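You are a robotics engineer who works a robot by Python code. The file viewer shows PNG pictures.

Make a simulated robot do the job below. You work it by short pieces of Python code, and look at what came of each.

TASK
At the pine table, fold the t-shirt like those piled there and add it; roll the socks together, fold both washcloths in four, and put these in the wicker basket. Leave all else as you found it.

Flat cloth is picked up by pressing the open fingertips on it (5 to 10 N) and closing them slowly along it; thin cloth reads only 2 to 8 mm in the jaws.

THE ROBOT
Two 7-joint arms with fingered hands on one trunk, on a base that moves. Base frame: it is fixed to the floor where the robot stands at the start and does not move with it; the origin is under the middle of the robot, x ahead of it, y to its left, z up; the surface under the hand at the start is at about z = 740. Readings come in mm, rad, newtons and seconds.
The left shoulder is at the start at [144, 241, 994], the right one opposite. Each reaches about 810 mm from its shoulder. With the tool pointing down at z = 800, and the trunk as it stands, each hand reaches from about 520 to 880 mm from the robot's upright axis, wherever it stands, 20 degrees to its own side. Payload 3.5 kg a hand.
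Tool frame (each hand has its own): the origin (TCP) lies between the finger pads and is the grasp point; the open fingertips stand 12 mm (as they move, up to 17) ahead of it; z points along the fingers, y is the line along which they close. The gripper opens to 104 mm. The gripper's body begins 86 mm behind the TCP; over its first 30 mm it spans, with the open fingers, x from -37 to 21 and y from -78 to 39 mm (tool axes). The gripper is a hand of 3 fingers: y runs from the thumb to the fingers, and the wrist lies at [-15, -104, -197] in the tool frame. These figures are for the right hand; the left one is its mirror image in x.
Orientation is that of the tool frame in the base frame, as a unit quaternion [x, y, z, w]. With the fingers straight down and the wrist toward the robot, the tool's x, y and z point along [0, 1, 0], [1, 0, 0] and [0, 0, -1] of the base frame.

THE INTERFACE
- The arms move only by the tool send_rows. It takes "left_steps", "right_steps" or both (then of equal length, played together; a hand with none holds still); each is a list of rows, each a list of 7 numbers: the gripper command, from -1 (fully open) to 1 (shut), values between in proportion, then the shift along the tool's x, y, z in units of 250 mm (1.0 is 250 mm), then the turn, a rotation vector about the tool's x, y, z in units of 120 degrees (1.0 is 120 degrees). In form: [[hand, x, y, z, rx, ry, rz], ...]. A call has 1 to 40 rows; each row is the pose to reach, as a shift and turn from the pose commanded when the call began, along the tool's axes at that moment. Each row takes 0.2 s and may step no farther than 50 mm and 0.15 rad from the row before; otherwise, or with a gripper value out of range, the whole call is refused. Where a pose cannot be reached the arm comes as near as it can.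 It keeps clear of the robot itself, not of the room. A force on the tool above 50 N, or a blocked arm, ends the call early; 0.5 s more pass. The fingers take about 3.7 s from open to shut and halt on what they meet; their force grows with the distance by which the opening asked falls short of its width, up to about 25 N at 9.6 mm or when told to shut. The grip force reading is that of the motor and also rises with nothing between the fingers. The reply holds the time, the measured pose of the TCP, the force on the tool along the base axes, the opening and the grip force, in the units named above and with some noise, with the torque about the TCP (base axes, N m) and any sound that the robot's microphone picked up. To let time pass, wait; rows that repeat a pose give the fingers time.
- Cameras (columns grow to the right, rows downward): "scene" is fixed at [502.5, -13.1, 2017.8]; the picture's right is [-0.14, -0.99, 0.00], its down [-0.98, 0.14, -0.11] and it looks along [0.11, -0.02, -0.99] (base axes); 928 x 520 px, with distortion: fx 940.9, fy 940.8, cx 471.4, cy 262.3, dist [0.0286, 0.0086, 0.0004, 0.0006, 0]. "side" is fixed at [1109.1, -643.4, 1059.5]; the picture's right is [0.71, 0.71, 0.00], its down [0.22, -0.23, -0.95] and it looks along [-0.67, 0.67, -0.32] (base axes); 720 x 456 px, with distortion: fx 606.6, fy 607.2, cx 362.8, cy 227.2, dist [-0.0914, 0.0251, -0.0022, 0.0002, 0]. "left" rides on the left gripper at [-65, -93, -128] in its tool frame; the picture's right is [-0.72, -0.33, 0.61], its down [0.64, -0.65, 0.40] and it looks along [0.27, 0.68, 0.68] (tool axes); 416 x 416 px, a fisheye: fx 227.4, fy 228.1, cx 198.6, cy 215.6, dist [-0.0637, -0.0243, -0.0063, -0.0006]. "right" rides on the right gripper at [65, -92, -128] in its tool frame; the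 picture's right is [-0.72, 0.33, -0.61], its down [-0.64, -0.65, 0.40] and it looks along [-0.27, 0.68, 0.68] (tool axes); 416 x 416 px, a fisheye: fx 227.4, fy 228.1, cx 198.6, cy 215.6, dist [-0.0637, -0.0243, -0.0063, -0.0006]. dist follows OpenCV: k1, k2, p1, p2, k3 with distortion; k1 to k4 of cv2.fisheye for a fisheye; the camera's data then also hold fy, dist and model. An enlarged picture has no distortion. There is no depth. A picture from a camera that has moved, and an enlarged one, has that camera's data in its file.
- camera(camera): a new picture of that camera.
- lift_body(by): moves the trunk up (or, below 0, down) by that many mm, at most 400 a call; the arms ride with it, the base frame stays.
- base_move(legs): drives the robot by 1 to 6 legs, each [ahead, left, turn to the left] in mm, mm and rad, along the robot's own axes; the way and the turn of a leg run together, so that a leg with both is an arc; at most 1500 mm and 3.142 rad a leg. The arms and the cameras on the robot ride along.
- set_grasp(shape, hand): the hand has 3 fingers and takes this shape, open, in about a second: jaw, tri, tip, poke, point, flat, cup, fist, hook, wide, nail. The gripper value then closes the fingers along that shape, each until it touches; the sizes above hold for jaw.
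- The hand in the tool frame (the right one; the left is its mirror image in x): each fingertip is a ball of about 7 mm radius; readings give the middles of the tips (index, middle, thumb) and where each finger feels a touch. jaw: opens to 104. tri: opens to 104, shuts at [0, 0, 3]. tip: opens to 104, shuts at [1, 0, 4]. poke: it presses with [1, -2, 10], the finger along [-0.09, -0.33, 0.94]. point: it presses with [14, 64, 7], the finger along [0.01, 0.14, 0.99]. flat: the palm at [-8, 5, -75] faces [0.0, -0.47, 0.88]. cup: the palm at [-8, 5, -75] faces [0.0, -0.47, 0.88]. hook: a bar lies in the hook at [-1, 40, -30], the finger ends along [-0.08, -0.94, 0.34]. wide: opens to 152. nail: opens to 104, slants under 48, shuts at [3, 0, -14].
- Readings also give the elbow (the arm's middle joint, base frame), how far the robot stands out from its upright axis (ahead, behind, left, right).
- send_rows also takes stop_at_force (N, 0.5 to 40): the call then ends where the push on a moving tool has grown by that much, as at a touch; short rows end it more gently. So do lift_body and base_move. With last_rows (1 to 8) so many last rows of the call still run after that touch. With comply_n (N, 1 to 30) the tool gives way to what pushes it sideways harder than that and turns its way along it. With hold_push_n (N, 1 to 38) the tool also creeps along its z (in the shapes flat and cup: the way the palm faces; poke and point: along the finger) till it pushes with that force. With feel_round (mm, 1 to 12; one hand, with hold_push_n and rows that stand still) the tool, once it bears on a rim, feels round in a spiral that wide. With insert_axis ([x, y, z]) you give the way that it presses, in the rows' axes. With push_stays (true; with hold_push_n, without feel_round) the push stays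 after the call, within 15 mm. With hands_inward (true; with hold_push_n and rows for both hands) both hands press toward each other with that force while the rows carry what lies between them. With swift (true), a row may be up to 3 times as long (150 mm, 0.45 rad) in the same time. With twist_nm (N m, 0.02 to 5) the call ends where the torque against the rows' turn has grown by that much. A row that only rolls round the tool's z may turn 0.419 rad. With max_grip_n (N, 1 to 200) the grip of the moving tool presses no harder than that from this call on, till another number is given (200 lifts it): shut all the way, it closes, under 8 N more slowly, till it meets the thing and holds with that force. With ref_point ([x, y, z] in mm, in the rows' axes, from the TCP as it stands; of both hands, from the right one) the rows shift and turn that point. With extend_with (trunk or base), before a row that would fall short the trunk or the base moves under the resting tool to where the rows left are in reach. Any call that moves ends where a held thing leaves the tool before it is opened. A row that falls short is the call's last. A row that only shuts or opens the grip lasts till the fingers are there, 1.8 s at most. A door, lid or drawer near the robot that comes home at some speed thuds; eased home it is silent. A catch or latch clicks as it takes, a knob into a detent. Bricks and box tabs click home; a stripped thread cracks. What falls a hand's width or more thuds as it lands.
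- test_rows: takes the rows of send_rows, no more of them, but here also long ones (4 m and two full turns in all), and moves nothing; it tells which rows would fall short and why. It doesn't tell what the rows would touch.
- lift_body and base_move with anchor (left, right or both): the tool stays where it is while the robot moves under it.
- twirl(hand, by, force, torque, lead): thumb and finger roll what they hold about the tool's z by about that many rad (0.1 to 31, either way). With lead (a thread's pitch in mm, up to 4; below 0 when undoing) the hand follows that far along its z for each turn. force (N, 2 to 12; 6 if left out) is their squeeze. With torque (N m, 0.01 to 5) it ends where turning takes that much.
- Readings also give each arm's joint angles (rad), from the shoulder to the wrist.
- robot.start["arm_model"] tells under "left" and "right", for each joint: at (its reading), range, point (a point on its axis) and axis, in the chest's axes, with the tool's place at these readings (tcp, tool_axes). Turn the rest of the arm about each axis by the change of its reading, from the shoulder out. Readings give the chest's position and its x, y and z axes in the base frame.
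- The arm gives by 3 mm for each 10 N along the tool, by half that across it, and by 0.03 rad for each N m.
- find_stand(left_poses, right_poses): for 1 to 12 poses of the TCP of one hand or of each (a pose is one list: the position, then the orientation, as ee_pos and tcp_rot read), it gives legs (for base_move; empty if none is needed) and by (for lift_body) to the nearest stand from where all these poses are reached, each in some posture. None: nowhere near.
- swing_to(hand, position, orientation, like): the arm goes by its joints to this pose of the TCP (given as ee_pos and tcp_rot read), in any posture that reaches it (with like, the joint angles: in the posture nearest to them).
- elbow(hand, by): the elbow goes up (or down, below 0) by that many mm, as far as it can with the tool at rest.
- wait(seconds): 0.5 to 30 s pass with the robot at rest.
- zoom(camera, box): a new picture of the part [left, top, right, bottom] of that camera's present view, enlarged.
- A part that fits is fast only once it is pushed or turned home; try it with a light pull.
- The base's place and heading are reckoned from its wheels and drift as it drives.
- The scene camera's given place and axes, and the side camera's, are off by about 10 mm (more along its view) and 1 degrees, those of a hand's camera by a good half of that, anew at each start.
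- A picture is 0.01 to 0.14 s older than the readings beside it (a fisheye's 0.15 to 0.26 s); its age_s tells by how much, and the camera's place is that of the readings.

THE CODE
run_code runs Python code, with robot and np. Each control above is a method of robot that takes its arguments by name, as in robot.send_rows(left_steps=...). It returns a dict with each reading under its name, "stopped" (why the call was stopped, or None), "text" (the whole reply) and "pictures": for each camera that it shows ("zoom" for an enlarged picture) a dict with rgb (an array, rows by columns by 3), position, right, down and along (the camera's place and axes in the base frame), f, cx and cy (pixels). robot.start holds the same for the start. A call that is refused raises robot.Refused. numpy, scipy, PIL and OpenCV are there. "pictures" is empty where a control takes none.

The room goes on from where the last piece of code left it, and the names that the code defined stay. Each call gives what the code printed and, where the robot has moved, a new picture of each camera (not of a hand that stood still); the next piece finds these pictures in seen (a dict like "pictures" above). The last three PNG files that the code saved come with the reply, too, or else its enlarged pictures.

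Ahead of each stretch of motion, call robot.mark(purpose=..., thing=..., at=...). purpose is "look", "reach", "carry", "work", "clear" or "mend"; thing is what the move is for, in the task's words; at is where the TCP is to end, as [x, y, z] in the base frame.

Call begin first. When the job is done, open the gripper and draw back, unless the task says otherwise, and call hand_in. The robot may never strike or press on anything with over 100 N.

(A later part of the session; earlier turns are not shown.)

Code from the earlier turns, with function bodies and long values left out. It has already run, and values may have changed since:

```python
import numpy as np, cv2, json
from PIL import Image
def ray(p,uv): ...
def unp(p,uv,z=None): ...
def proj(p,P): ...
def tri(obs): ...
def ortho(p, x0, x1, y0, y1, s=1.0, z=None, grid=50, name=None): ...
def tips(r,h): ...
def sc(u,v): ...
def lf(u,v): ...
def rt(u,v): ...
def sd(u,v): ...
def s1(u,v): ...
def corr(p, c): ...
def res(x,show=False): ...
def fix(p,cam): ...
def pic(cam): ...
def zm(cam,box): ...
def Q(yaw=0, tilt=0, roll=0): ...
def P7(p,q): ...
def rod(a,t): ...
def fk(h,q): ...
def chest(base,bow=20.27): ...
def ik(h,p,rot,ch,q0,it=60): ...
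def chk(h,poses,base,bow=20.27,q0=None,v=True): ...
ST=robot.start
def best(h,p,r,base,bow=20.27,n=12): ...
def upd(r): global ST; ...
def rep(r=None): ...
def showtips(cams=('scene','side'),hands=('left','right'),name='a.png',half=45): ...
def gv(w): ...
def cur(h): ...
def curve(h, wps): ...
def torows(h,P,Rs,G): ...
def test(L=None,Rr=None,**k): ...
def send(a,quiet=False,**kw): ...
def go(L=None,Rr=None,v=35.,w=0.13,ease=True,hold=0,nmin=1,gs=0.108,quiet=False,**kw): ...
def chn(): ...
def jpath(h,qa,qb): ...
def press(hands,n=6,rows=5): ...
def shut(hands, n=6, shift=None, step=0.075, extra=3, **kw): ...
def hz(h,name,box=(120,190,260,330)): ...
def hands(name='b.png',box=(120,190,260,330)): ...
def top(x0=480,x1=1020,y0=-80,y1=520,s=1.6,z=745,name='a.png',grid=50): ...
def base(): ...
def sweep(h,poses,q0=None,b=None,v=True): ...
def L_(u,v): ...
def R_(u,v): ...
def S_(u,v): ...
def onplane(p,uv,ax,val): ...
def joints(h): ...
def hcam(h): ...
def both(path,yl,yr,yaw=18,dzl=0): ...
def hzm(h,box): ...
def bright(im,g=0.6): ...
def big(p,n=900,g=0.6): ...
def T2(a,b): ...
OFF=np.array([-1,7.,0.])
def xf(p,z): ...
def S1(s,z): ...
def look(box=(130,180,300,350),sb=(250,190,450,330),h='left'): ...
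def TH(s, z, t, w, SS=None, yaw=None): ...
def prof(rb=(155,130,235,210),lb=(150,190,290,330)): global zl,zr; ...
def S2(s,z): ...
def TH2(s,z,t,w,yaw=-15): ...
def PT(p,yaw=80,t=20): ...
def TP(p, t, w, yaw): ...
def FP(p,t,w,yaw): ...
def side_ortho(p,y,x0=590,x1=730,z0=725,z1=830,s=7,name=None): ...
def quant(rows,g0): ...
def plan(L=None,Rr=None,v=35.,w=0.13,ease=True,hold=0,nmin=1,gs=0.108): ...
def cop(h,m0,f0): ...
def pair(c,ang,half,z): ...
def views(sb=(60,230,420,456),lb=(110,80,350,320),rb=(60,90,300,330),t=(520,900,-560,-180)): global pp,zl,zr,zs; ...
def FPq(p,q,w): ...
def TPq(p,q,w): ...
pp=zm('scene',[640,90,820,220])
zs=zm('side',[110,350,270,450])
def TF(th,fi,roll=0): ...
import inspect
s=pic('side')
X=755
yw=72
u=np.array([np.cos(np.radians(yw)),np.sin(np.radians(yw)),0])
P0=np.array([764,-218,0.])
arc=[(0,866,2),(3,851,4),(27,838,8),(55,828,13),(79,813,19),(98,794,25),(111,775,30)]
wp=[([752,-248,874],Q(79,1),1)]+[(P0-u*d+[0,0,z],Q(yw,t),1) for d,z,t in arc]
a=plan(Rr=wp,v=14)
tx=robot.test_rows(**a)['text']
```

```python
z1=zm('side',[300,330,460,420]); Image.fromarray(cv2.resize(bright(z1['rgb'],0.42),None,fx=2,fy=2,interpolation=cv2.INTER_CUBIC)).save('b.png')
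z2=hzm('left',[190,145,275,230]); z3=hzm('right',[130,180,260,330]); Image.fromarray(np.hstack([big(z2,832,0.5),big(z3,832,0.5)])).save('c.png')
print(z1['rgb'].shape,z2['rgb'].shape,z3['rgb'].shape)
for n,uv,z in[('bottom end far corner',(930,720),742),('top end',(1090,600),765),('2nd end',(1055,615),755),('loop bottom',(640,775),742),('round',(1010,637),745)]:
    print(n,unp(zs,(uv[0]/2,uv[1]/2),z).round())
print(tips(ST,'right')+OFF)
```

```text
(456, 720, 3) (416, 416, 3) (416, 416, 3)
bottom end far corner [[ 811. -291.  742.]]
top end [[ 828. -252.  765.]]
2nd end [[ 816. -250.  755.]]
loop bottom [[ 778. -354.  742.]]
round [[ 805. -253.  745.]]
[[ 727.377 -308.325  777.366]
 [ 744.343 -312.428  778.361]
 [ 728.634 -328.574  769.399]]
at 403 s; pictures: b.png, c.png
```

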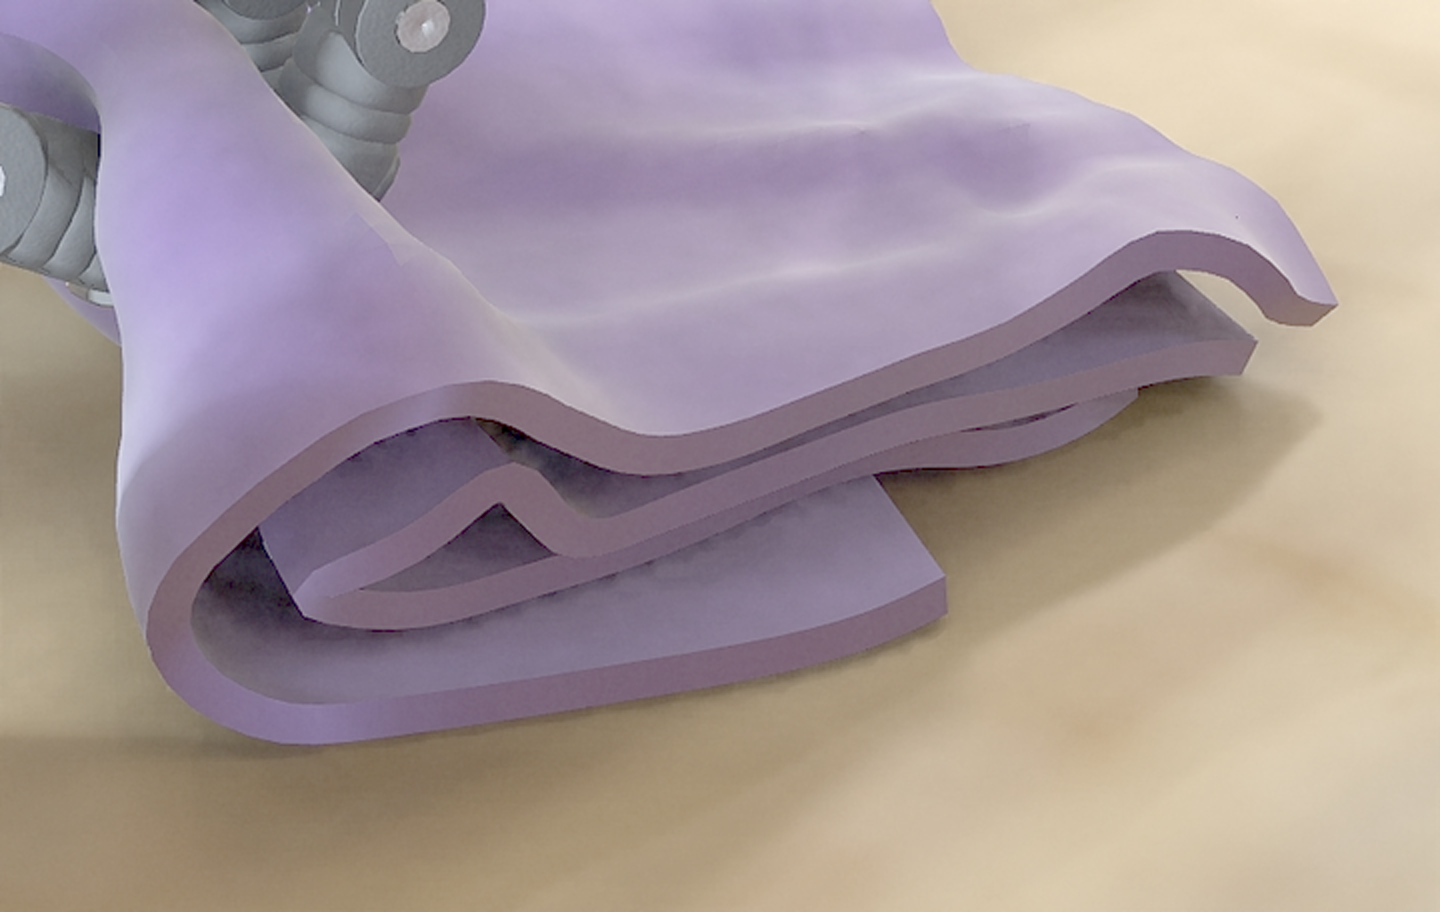

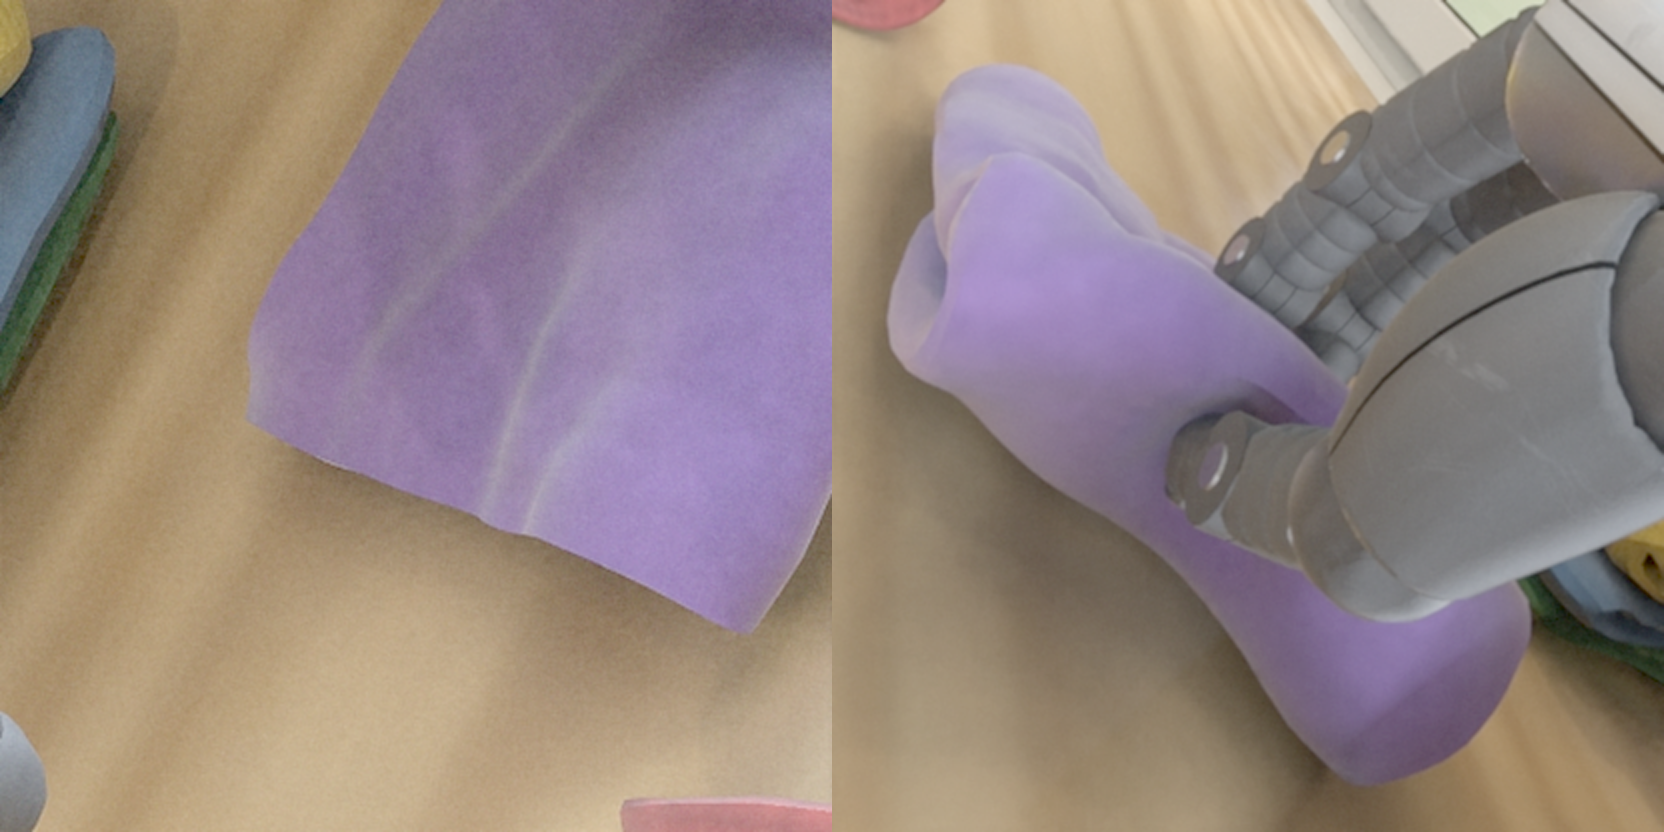

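```python
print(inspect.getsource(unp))
def ray(p,uv):
    a=unp(p,uv,700.)[0]; c=np.array(p['position'],float); return c,(a-c)/np.linalg.norm(a-c)
def onx(p,uv,x):
    c,d=ray(p,uv); return c+d*(x-c[0])/d[0]
outer=[(1335,310),(1240,255),(1170,250),(1000,340),(800,415),(650,455),(490,400),(350,450),(220,540),(170,630),(210,700),(320,725),(600,680),(800,650),(945,595)]
inner=[(1252,355),(1100,380),(950,420),(750,480),(590,538),(510,478),(420,540),(305,600),(380,612),(560,575),(750,510),(880,465),(1000,452),(1090,420),(1135,395)]
for nm,pts,xs in(('outer',outer,(800,810)),('inner',inner,(790,800))):
  for x in xs:
    P=np.array([onx(z1,(u/2,v/2),x) for u,v in pts]); print(nm,x,P[:,1:].round().astype(int).tolist(),np.linalg.norm(np.diff(P,axis=0),axis=1).sum().round())
```

```text
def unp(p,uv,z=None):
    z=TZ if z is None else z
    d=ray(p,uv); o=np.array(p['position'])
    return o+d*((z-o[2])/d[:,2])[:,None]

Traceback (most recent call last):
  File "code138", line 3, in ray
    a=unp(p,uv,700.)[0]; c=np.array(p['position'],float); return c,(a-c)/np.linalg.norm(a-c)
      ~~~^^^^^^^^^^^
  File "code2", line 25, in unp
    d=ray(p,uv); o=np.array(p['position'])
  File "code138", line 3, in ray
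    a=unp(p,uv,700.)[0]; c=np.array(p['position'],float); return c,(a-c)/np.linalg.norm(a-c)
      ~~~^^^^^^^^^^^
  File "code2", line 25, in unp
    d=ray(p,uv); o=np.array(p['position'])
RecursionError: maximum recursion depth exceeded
at 403 s; pictures: none, as the robot has not moved
```

```python
import linecache
src=''.join(linecache.getlines('code2'))
exec(src[src.index('def ray('):src.index('def unp(')],globals())
def onpl(p,uv,val,ax=0):
    d=ray(p,uv); o=np.array(p['position'],float); return o+d*((val-o[ax])/d[:,ax])[:,None]
outer=[(1335,310),(1240,255),(1170,250),(1000,340),(800,415),(650,455),(490,400),(350,450),(220,540),(170,630),(210,700),(320,725),(600,680),(800,650),(945,595)]
inner=[(1252,355),(1100,380),(950,420),(750,480),(590,538),(510,478),(420,540),(305,600),(380,612),(560,575),(750,510),(880,465),(1000,452),(1090,420),(1135,395)]
nn=np.array([np.cos(np.radians(-5)),np.sin(np.radians(-5)),0])
for nm,pts,xs in(('outer',outer,(795,808)),('inner',inner,(780,795))):
  for x in xs:
    P=onpl(z1,np.array(pts)/2,x); print(nm,x,P[:,1:].round().astype(int).tolist(),np.linalg.norm(np.diff(P,axis=0),axis=1).sum().round())
# triangulate corners with the scene camera
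print(tri([(z1,(1335/2,305/2)),(pp,proj(pp,[812,-226,745])[0])]))
print(tri([(z1,(945/2,577/2)),(pp,proj(pp,[811,-290,745])[0])]))
print(unp(zs,proj(zs,tips(ST,'right')[1]+OFF),778), proj(zs,tips(ST,'right')+OFF)*2)
```

```text
outer 795 [[-205, 732], [-224, 747], [-236, 753], [-264, 754], [-295, 759], [-317, 764], [-339, 780], [-357, 782], [-373, 780], [-379, 774], [-374, 764], [-361, 755], [-324, 742], [-295, 731], [-272, 727]] 309.0
outer 808 [[-223, 745], [-241, 759], [-253, 765], [-280, 766], [-310, 771], [-331, 776], [-351, 791], [-368, 793], [-384, 791], [-390, 785], [-385, 776], [-373, 767], [-337, 754], [-309, 744], [-288, 740]] 296.0
inner 780 [[-201, 718], [-229, 727], [-255, 733], [-287, 740], [-310, 744], [-322, 757], [-334, 755], [-349, 756], [-339, 750], [-315, 742], [-286, 737], [-266, 733], [-246, 725], [-230, 722], [-222, 722]] 290.0
inner 795 [[-221, 733], [-247, 742], [-272, 748], [-303, 754], [-325, 758], [-336, 770], [-348, 769], [-363, 769], [-353, 763], [-330, 756], [-303, 751], [-283, 747], [-264, 740], [-249, 737], [-241, 737]] 277.0
(array([ 810.715, -225.983,  748.074]), [0.8, 0.8])
(array([ 810.808, -290.381,  744.684]), [0.4, 0.4])
[[ 743.895 -312.004  778.   ]] [[637.014 494.475]
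 [670.603 519.865]
 [580.33  553.168]]
at 403 s; pictures: none, as the robot has not moved
```

```python
for nm,uv,x in[('thumb outer',(578,582),803),('in3',(590,592),785),('in2',(610,597),790),('finger outer',(638,572),803),('apex outer',(630,382),803),('apex in',(605,418),788),('near thumb end',(450,547),680)]:
    print(nm,onpl(s,np.array(uv)/1.6,x).round())
for z in(742,748,755): print('near bottom end',unp(z3,((930-832)/2,213/2),z).round(),'near bottom loop',unp(z3,((900-832)/2,350/2),z).round(),'near top end',unp(z3,((960-832)/2,80/2),z).round())
z4=hzm('left',[225,130,290,215]); z5=hzm('right',[130,185,190,255]); Image.fromarray(np.hstack([big(z4,832,0.45),big(z5,832,0.45)])).save('c.png')
```

```text
thumb outer [[ 803. -339.  788.]]
in3 [[ 785. -311.  762.]]
in2 [[ 790. -300.  756.]]
finger outer [[ 803. -292.  774.]]
apex outer [[ 803. -300.  888.]]
apex in [[ 788. -303.  865.]]
near thumb end [[ 680. -328.  756.]]
near bottom end [[ 696. -253.  742.]] near bottom loop [[ 690. -299.  742.]] near top end [[ 706. -183.  742.]]
near bottom end [[ 692. -264.  748.]] near bottom loop [[ 686. -308.  748.]] near top end [[ 701. -198.  748.]]
near bottom end [[ 687. -277.  755.]] near bottom loop [[ 681. -318.  755.]] near top end [[ 695. -216.  755.]]
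at 403 s; pictures: c.png
```

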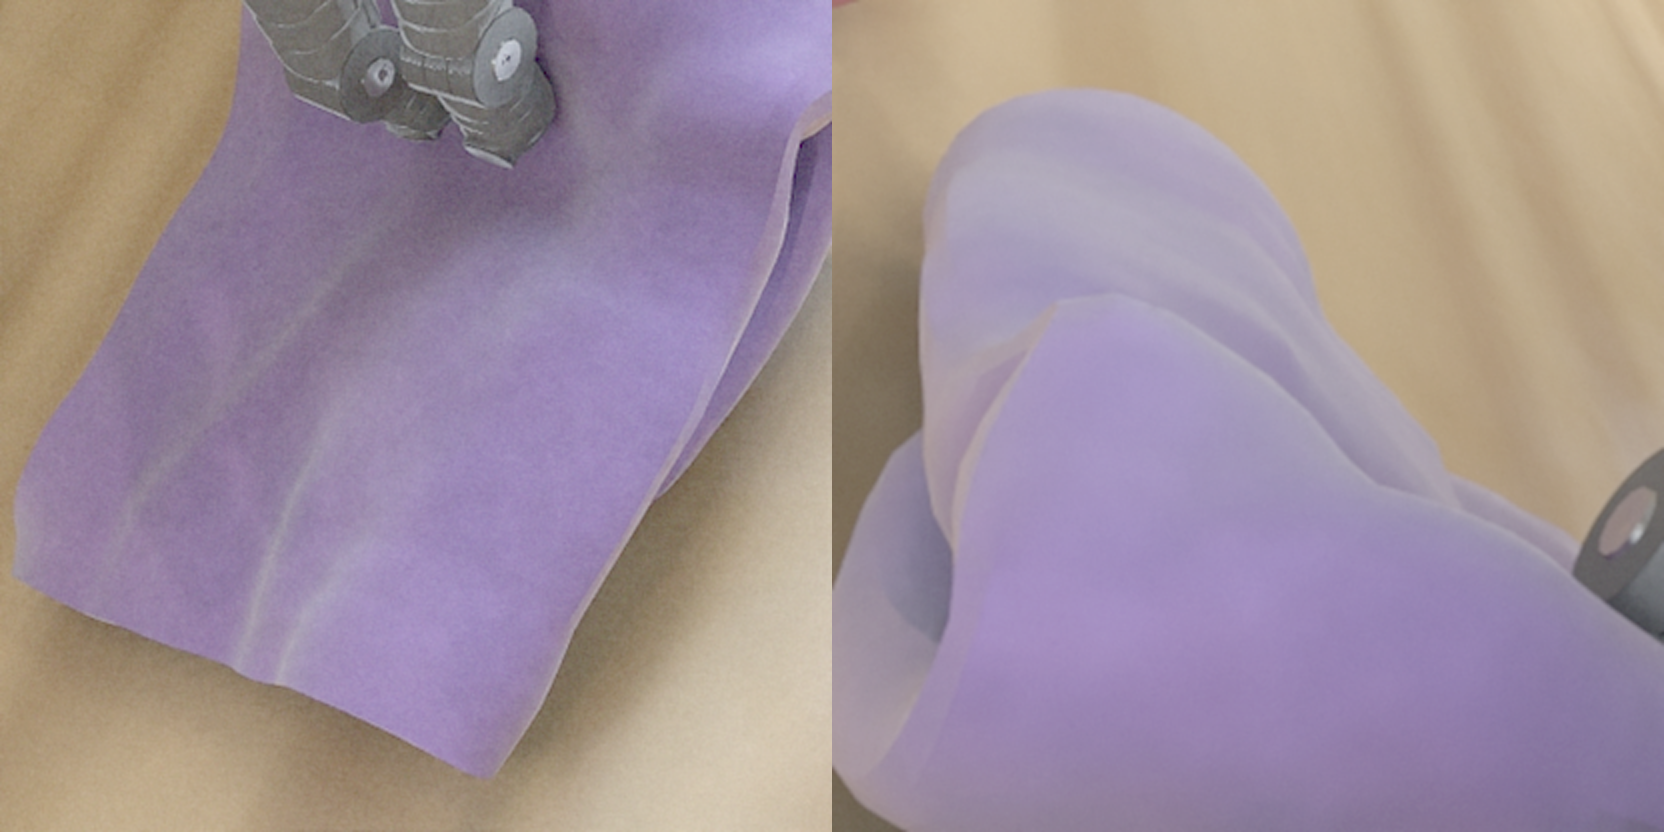

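```python
yw=82; u=np.array([np.cos(np.radians(yw)),np.sin(np.radians(yw)),0]); P0=np.array([776,-203,0.])
up=[([738,-305,810],Q(75,27),1),([755,-262,848],Q(79,25),1),([772,-215,866],Q(82,25),1)]
arc=[(0,860,25),(6,848,25),(32,837,26),(67,829,28),(100,817,31)]
wp=up+[(P0-u*d+[0,0,z],Q(yw,t),1) for d,z,t in arc]
a=plan(Rr=wp,v=16)
tx=robot.test_rows(**a)['text']; print(len(a['right_steps']),tx[:300])
if 'every row' in tx:
    robot.mark(purpose='mend',thing='purple washcloth: lay the second fold again with even ends',at=list(np.round(wp[-1][0]-OFF)))
    send(a)
    views(sb=(220,220,540,440),t=(600,880,-470,-130))
```

```text
20 every row is in reach
right fingertips at the last pose, as now bent (base frame): [[758.0, -295.0, 821.0], [776.0, -295.0, 822.0], [764.0, -314.0, 813.0]]
t 407.1 stopped None base [79.7, -295.9, -0.001] chest [208.0, -297.6, 1000.5]
  left [661.0, -117.6, 879.8] w 54.4 gf 0.0 F [0.2, -0.2, 0.4] q [ 2.11  0.96 -1.52  2.    1.42 -1.16  0.58] elb [419.0, 174.0, 1032.0]
  right [762.8, -308.6, 817.4] w 12.0 gf 16.1 F [-0.5, 2.7, -2.8] q [ 1.56  0.37 -1.05  1.05  2.08 -1.01 -1.12] elb [503.0, -625.0, 905.0]
  >> right joints allow a turn about the tool's z of: [0.524, -0.524]
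at 407 s; pictures: scene, right, side, a.png, b.png, c.png
```

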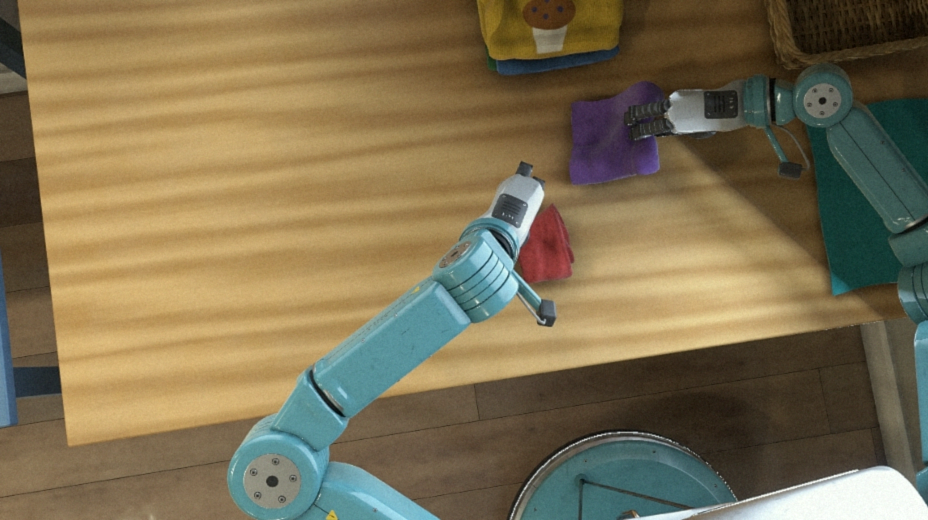

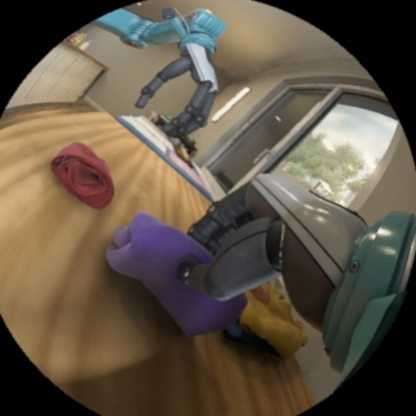

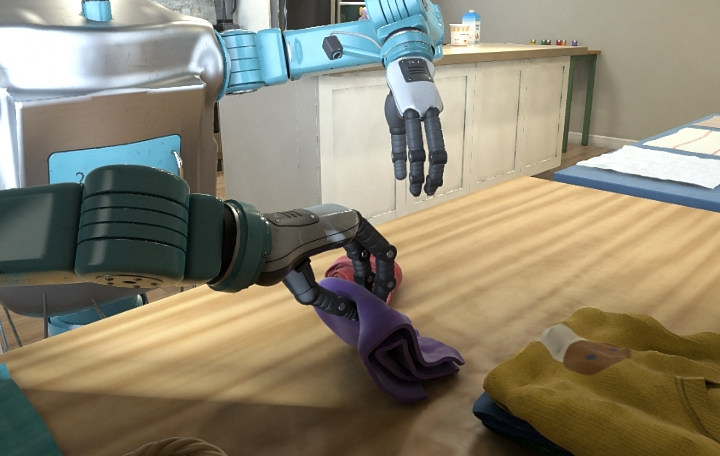

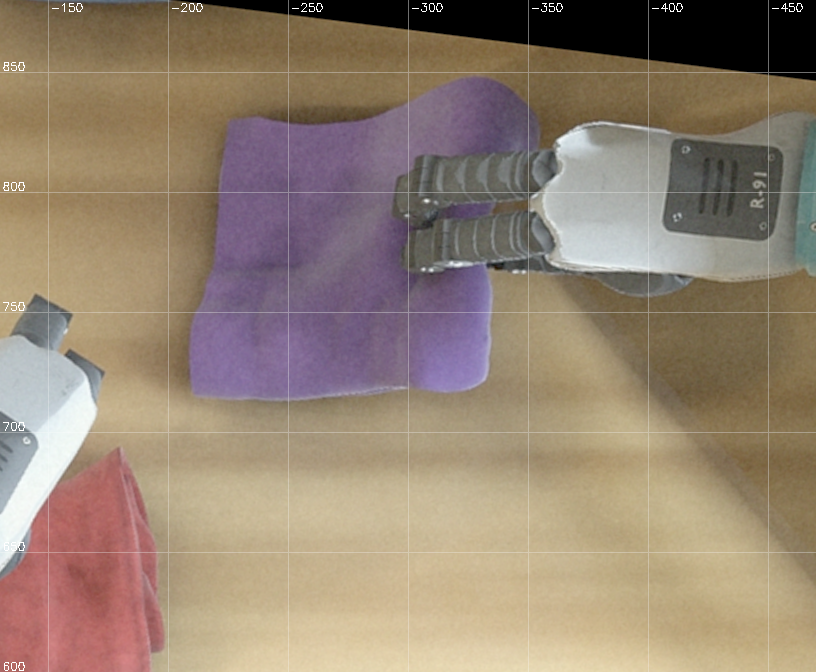

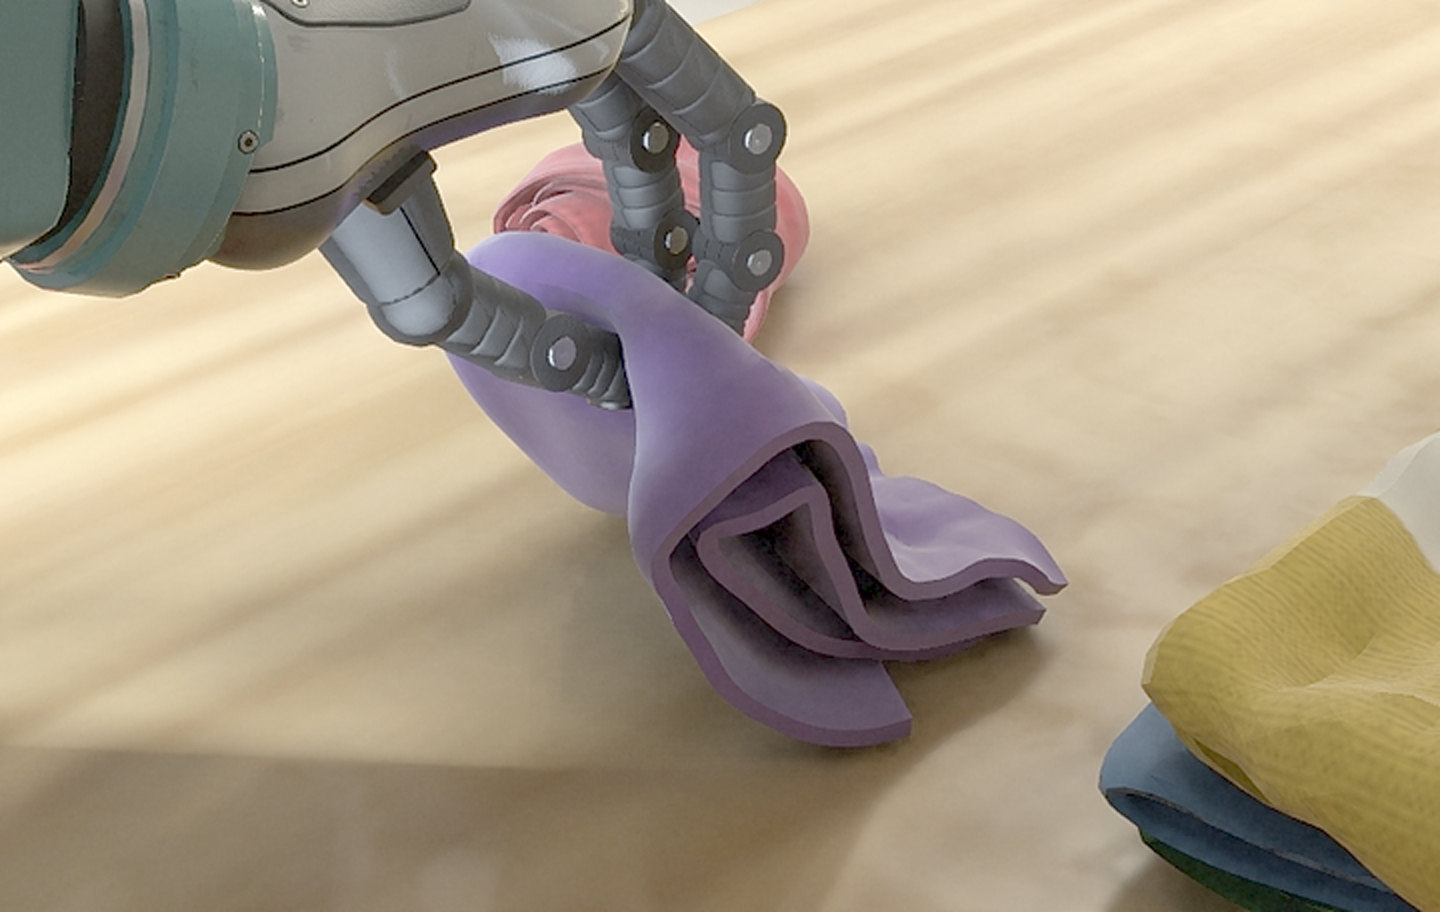

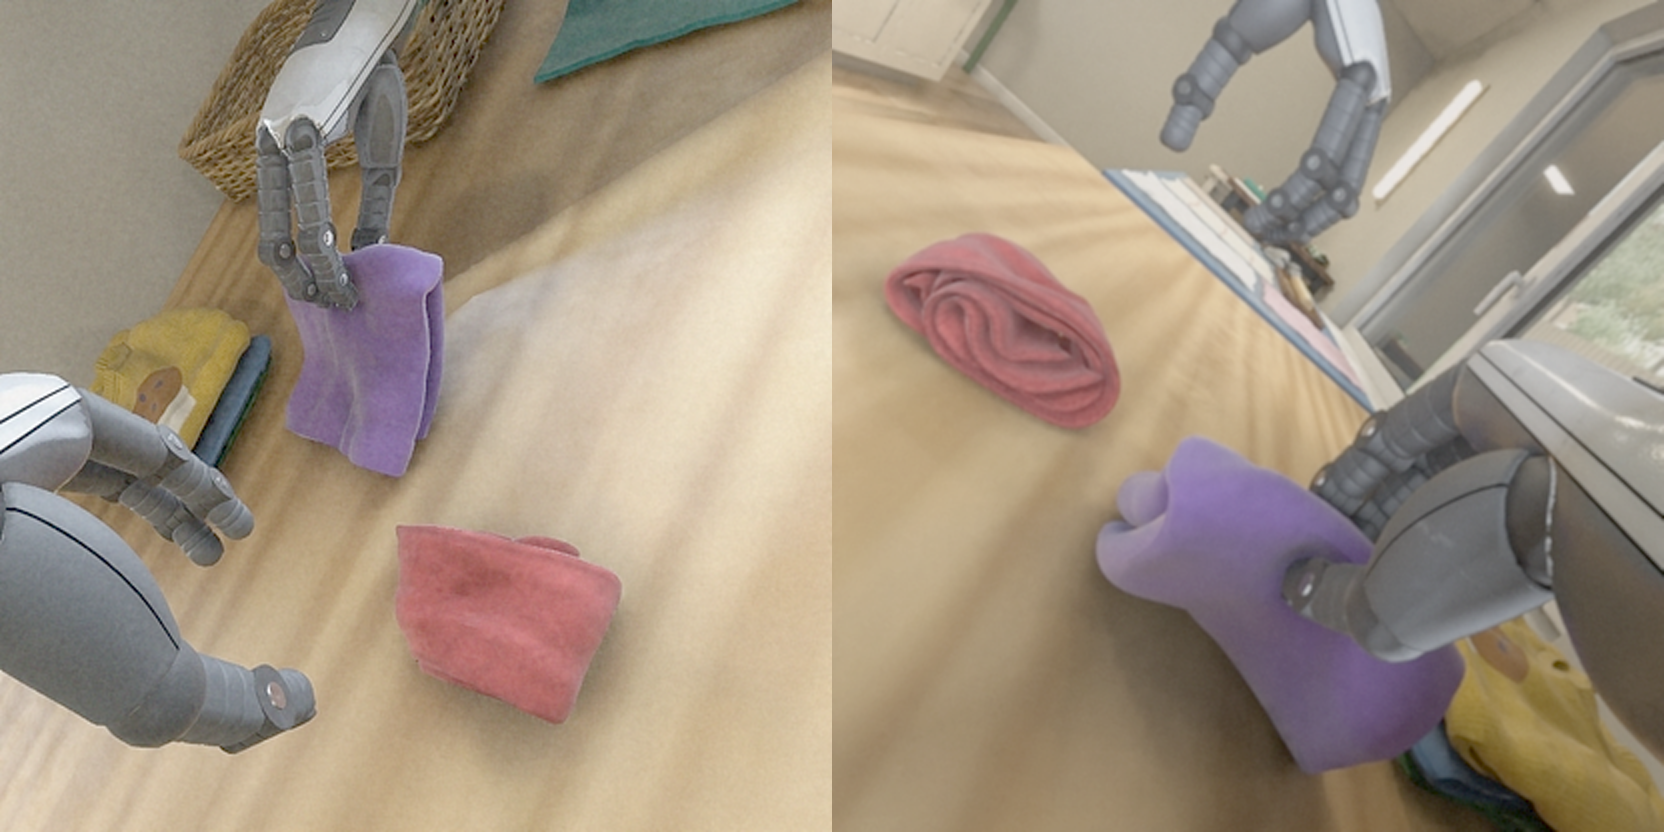

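```python
arc=[(124,801,37),(141,784,43),(152,767,47)]
wp=[(P0-u*d+[0,0,z],Q(yw,t),1) for d,z,t in arc]
a=plan(Rr=wp,v=14,w=0.07)
tx=robot.test_rows(**a)['text']; print(len(a['right_steps']),tx[:300])
if 'every row' in tx:
    robot.mark(purpose='work',thing='purple washcloth: second fold, lay it down',at=list(np.round(wp[-1][0]-OFF)))
    send(a)
    views(sb=(200,230,520,450),t=(620,880,-470,-150))
```

```text
7 every row is in reach
right fingertips at the last pose, as now bent (base frame): [[751.0, -348.0, 774.0], [769.0, -350.0, 775.0], [755.0, -364.0, 761.0]]
t 408.9 stopped None base [79.7, -295.9, -0.001] chest [208.0, -297.6, 1000.5]
  left [661.1, -117.6, 879.8] w 54.4 gf 0.0 F [0.3, -0.2, 0.4] q [ 2.11  0.96 -1.52  2.    1.42 -1.16  0.58] elb [419.0, 174.0, 1032.0]
  right [756.2, -360.7, 767.5] w 12.0 gf 15.8 F [-1.1, 3.1, -3.4] q [ 1.3   0.41 -0.8   0.96  2.29 -1.12 -1.51] elb [468.0, -640.0, 842.0]
  >> right joints allow a turn about the tool's z of: [0.873, -0.349]
at 409 s; pictures: scene, right, side, a.png, b.png, c.png
```

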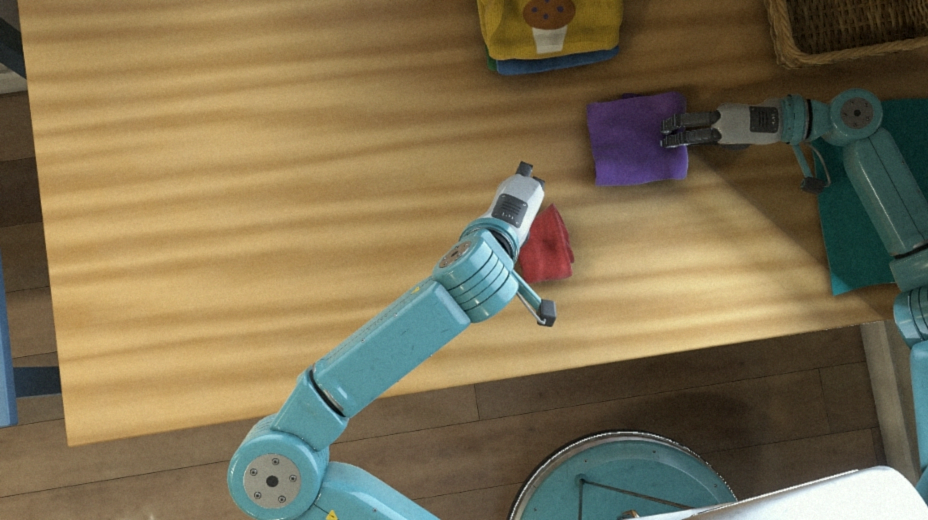

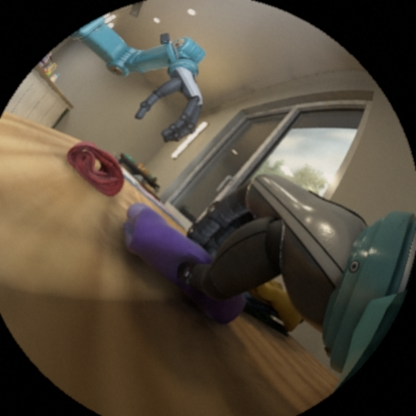

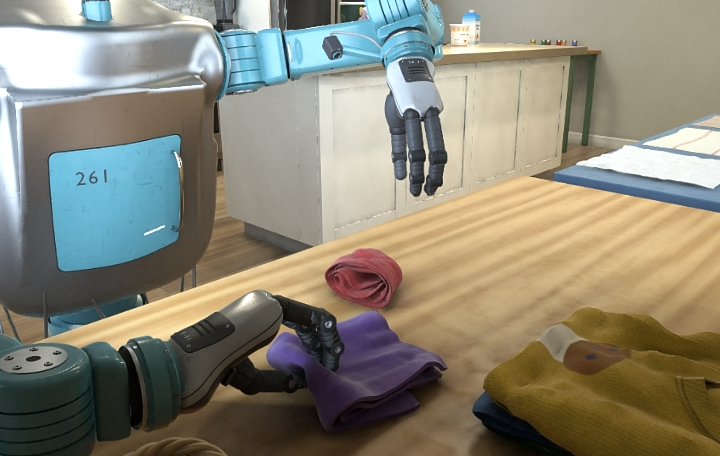

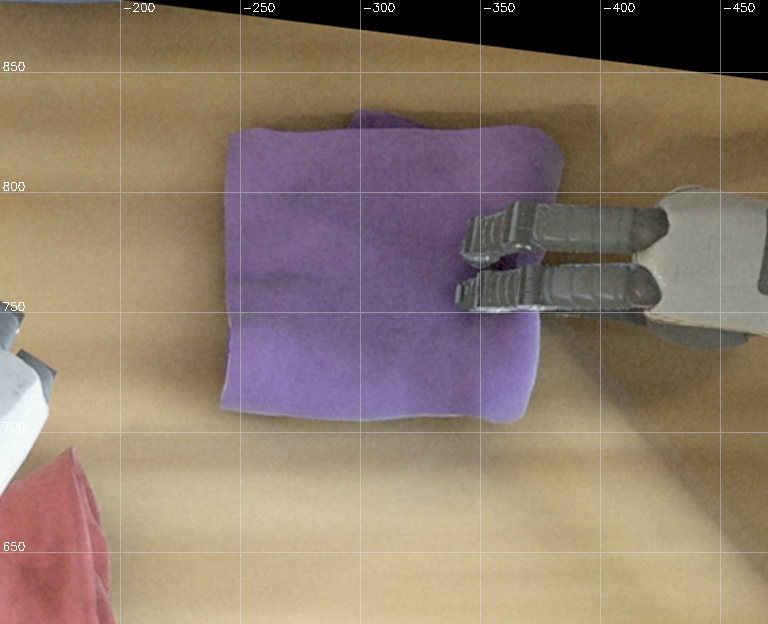

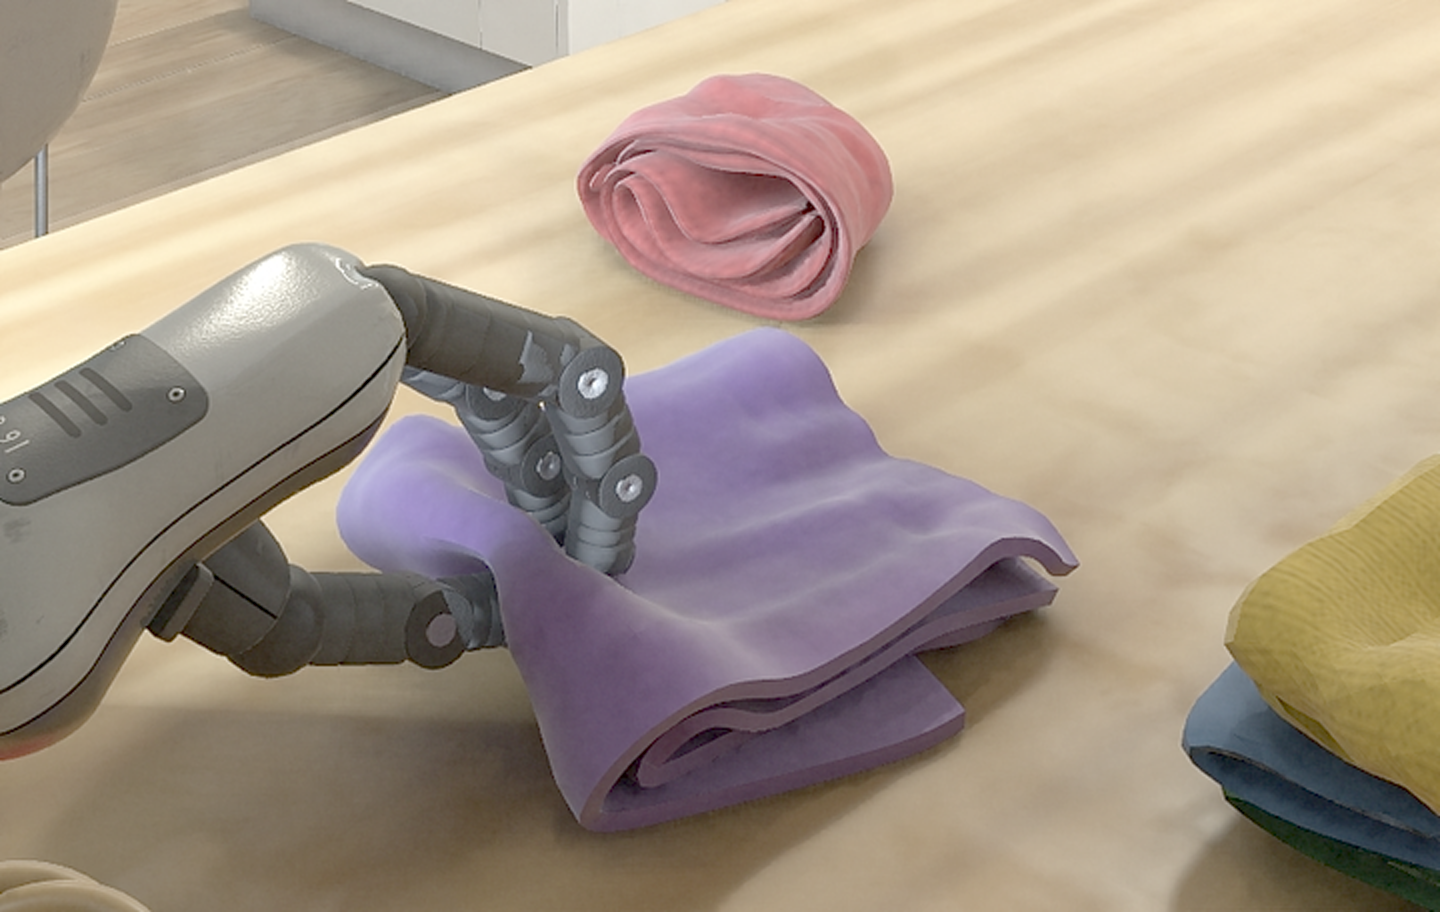

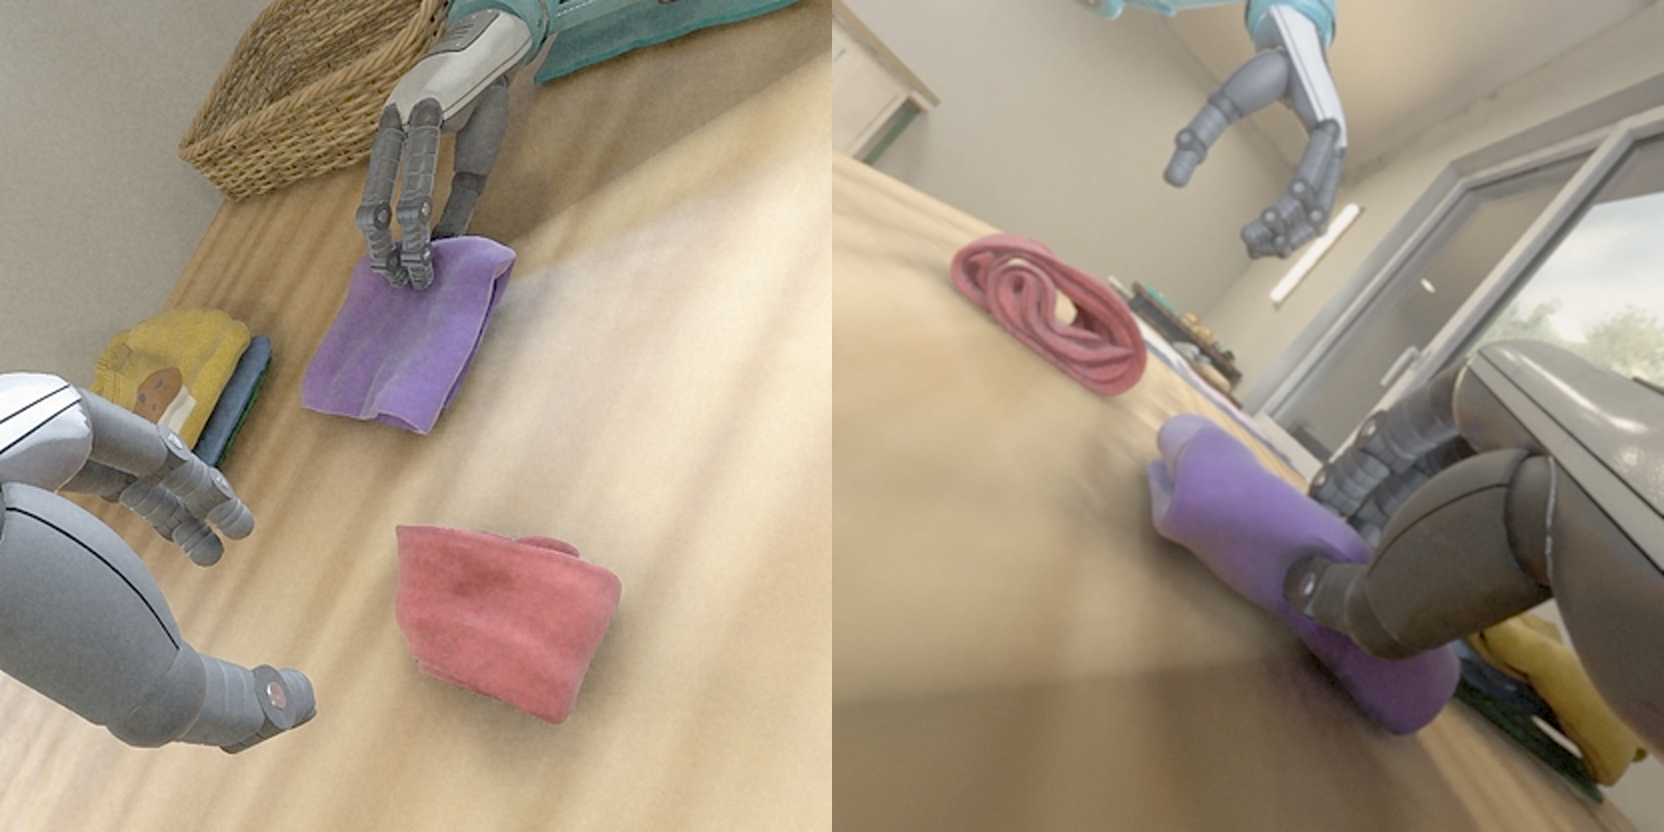

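```python
z4=hzm('left',[190,140,265,215]); z5=hzm('right',[140,190,210,260]); Image.fromarray(np.hstack([big(z4,832,0.45),big(z5,832,0.45)])).save('c.png')
z1=zm('side',[310,345,460,440]); Image.fromarray(cv2.resize(bright(z1['rgb'],0.42),None,fx=2,fy=2,interpolation=cv2.INTER_CUBIC)).save('b.png')
print(tips(ST,'right')+OFF)
```

```text
[[ 750.285 -340.421  774.647]
 [ 766.879 -343.764  776.282]
 [ 755.748 -358.162  761.694]]
at 409 s; pictures: c.png, b.png
```

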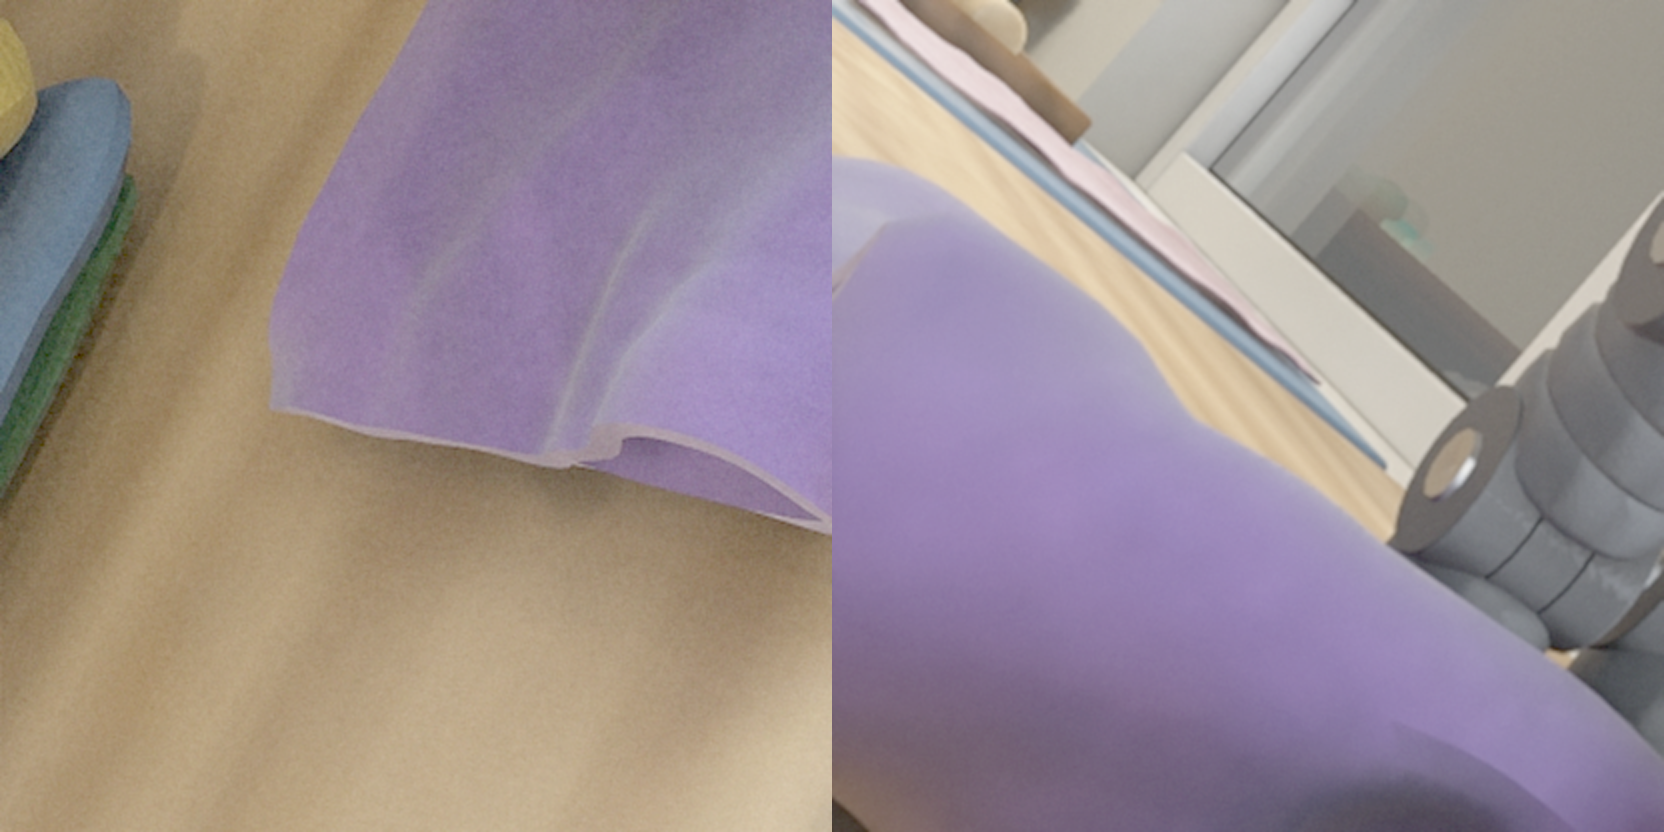

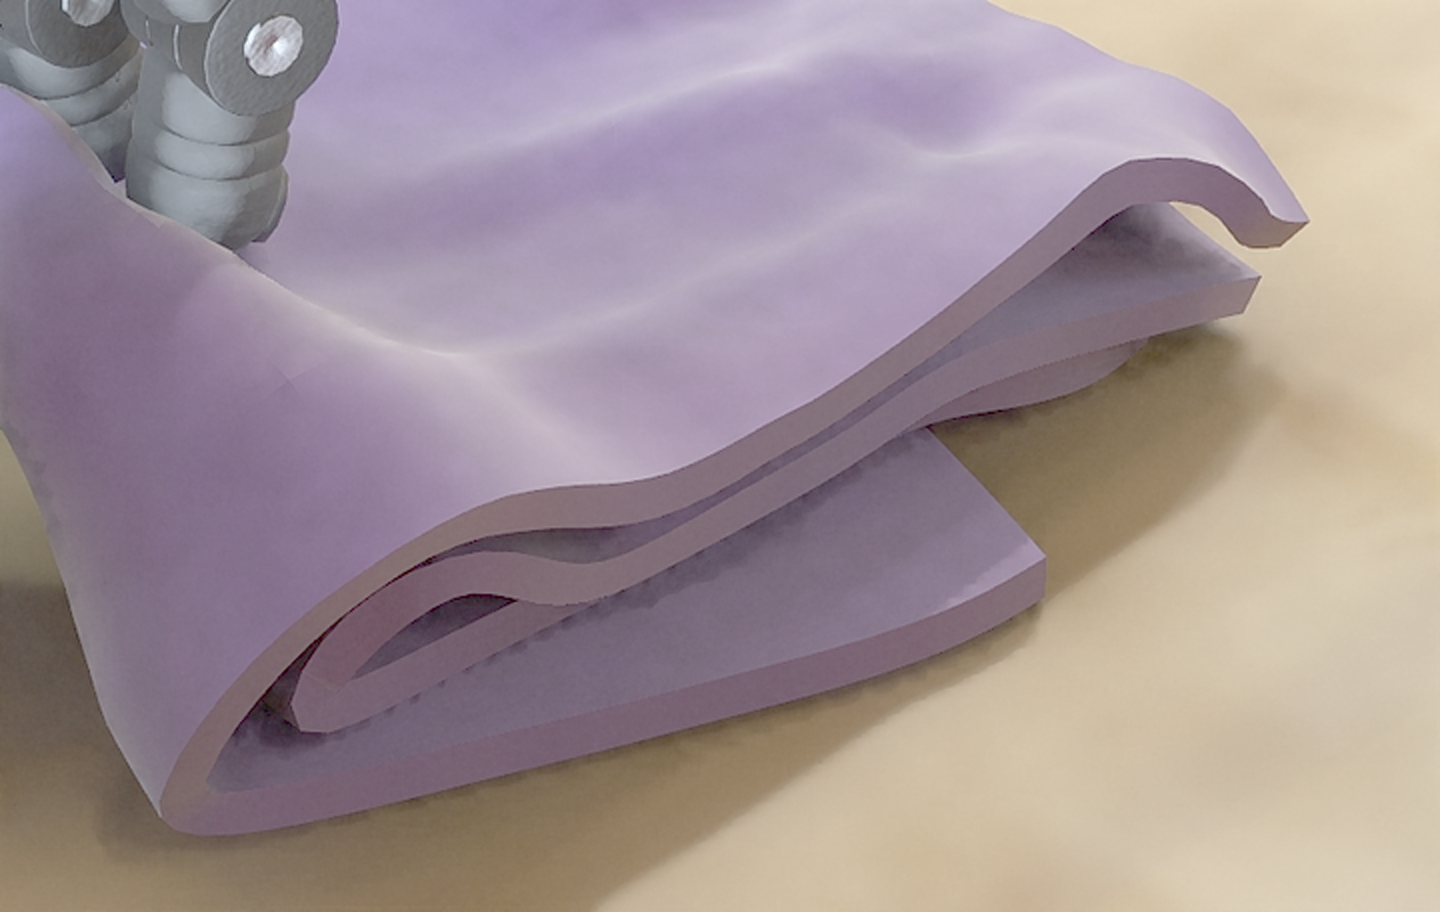

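```python
print('bottom end line',unp(z1,np.array([(1045,555),(985,490),(925,428)])/2,745.5).round())
print('bottom far edge',unp(z1,np.array([(1045,597),(900,665),(600,745),(190,832)])/2,741).round())
z5=hzm('right',[125,180,215,270]) ; 
z4=hzm('left',[200,150,275,225])
Image.fromarray(np.hstack([big(z4,832,0.45),big(z5,832,0.45)])).save('c.png')
```

```text
bottom end line [[ 835. -300.  746.]
 [ 824. -296.  746.]
 [ 814. -292.  746.]]
bottom far edge [[ 835. -300.  741.]
 [ 832. -316.  741.]
 [ 821. -344.  741.]
 [ 804. -377.  741.]]
at 409 s; pictures: c.png
```

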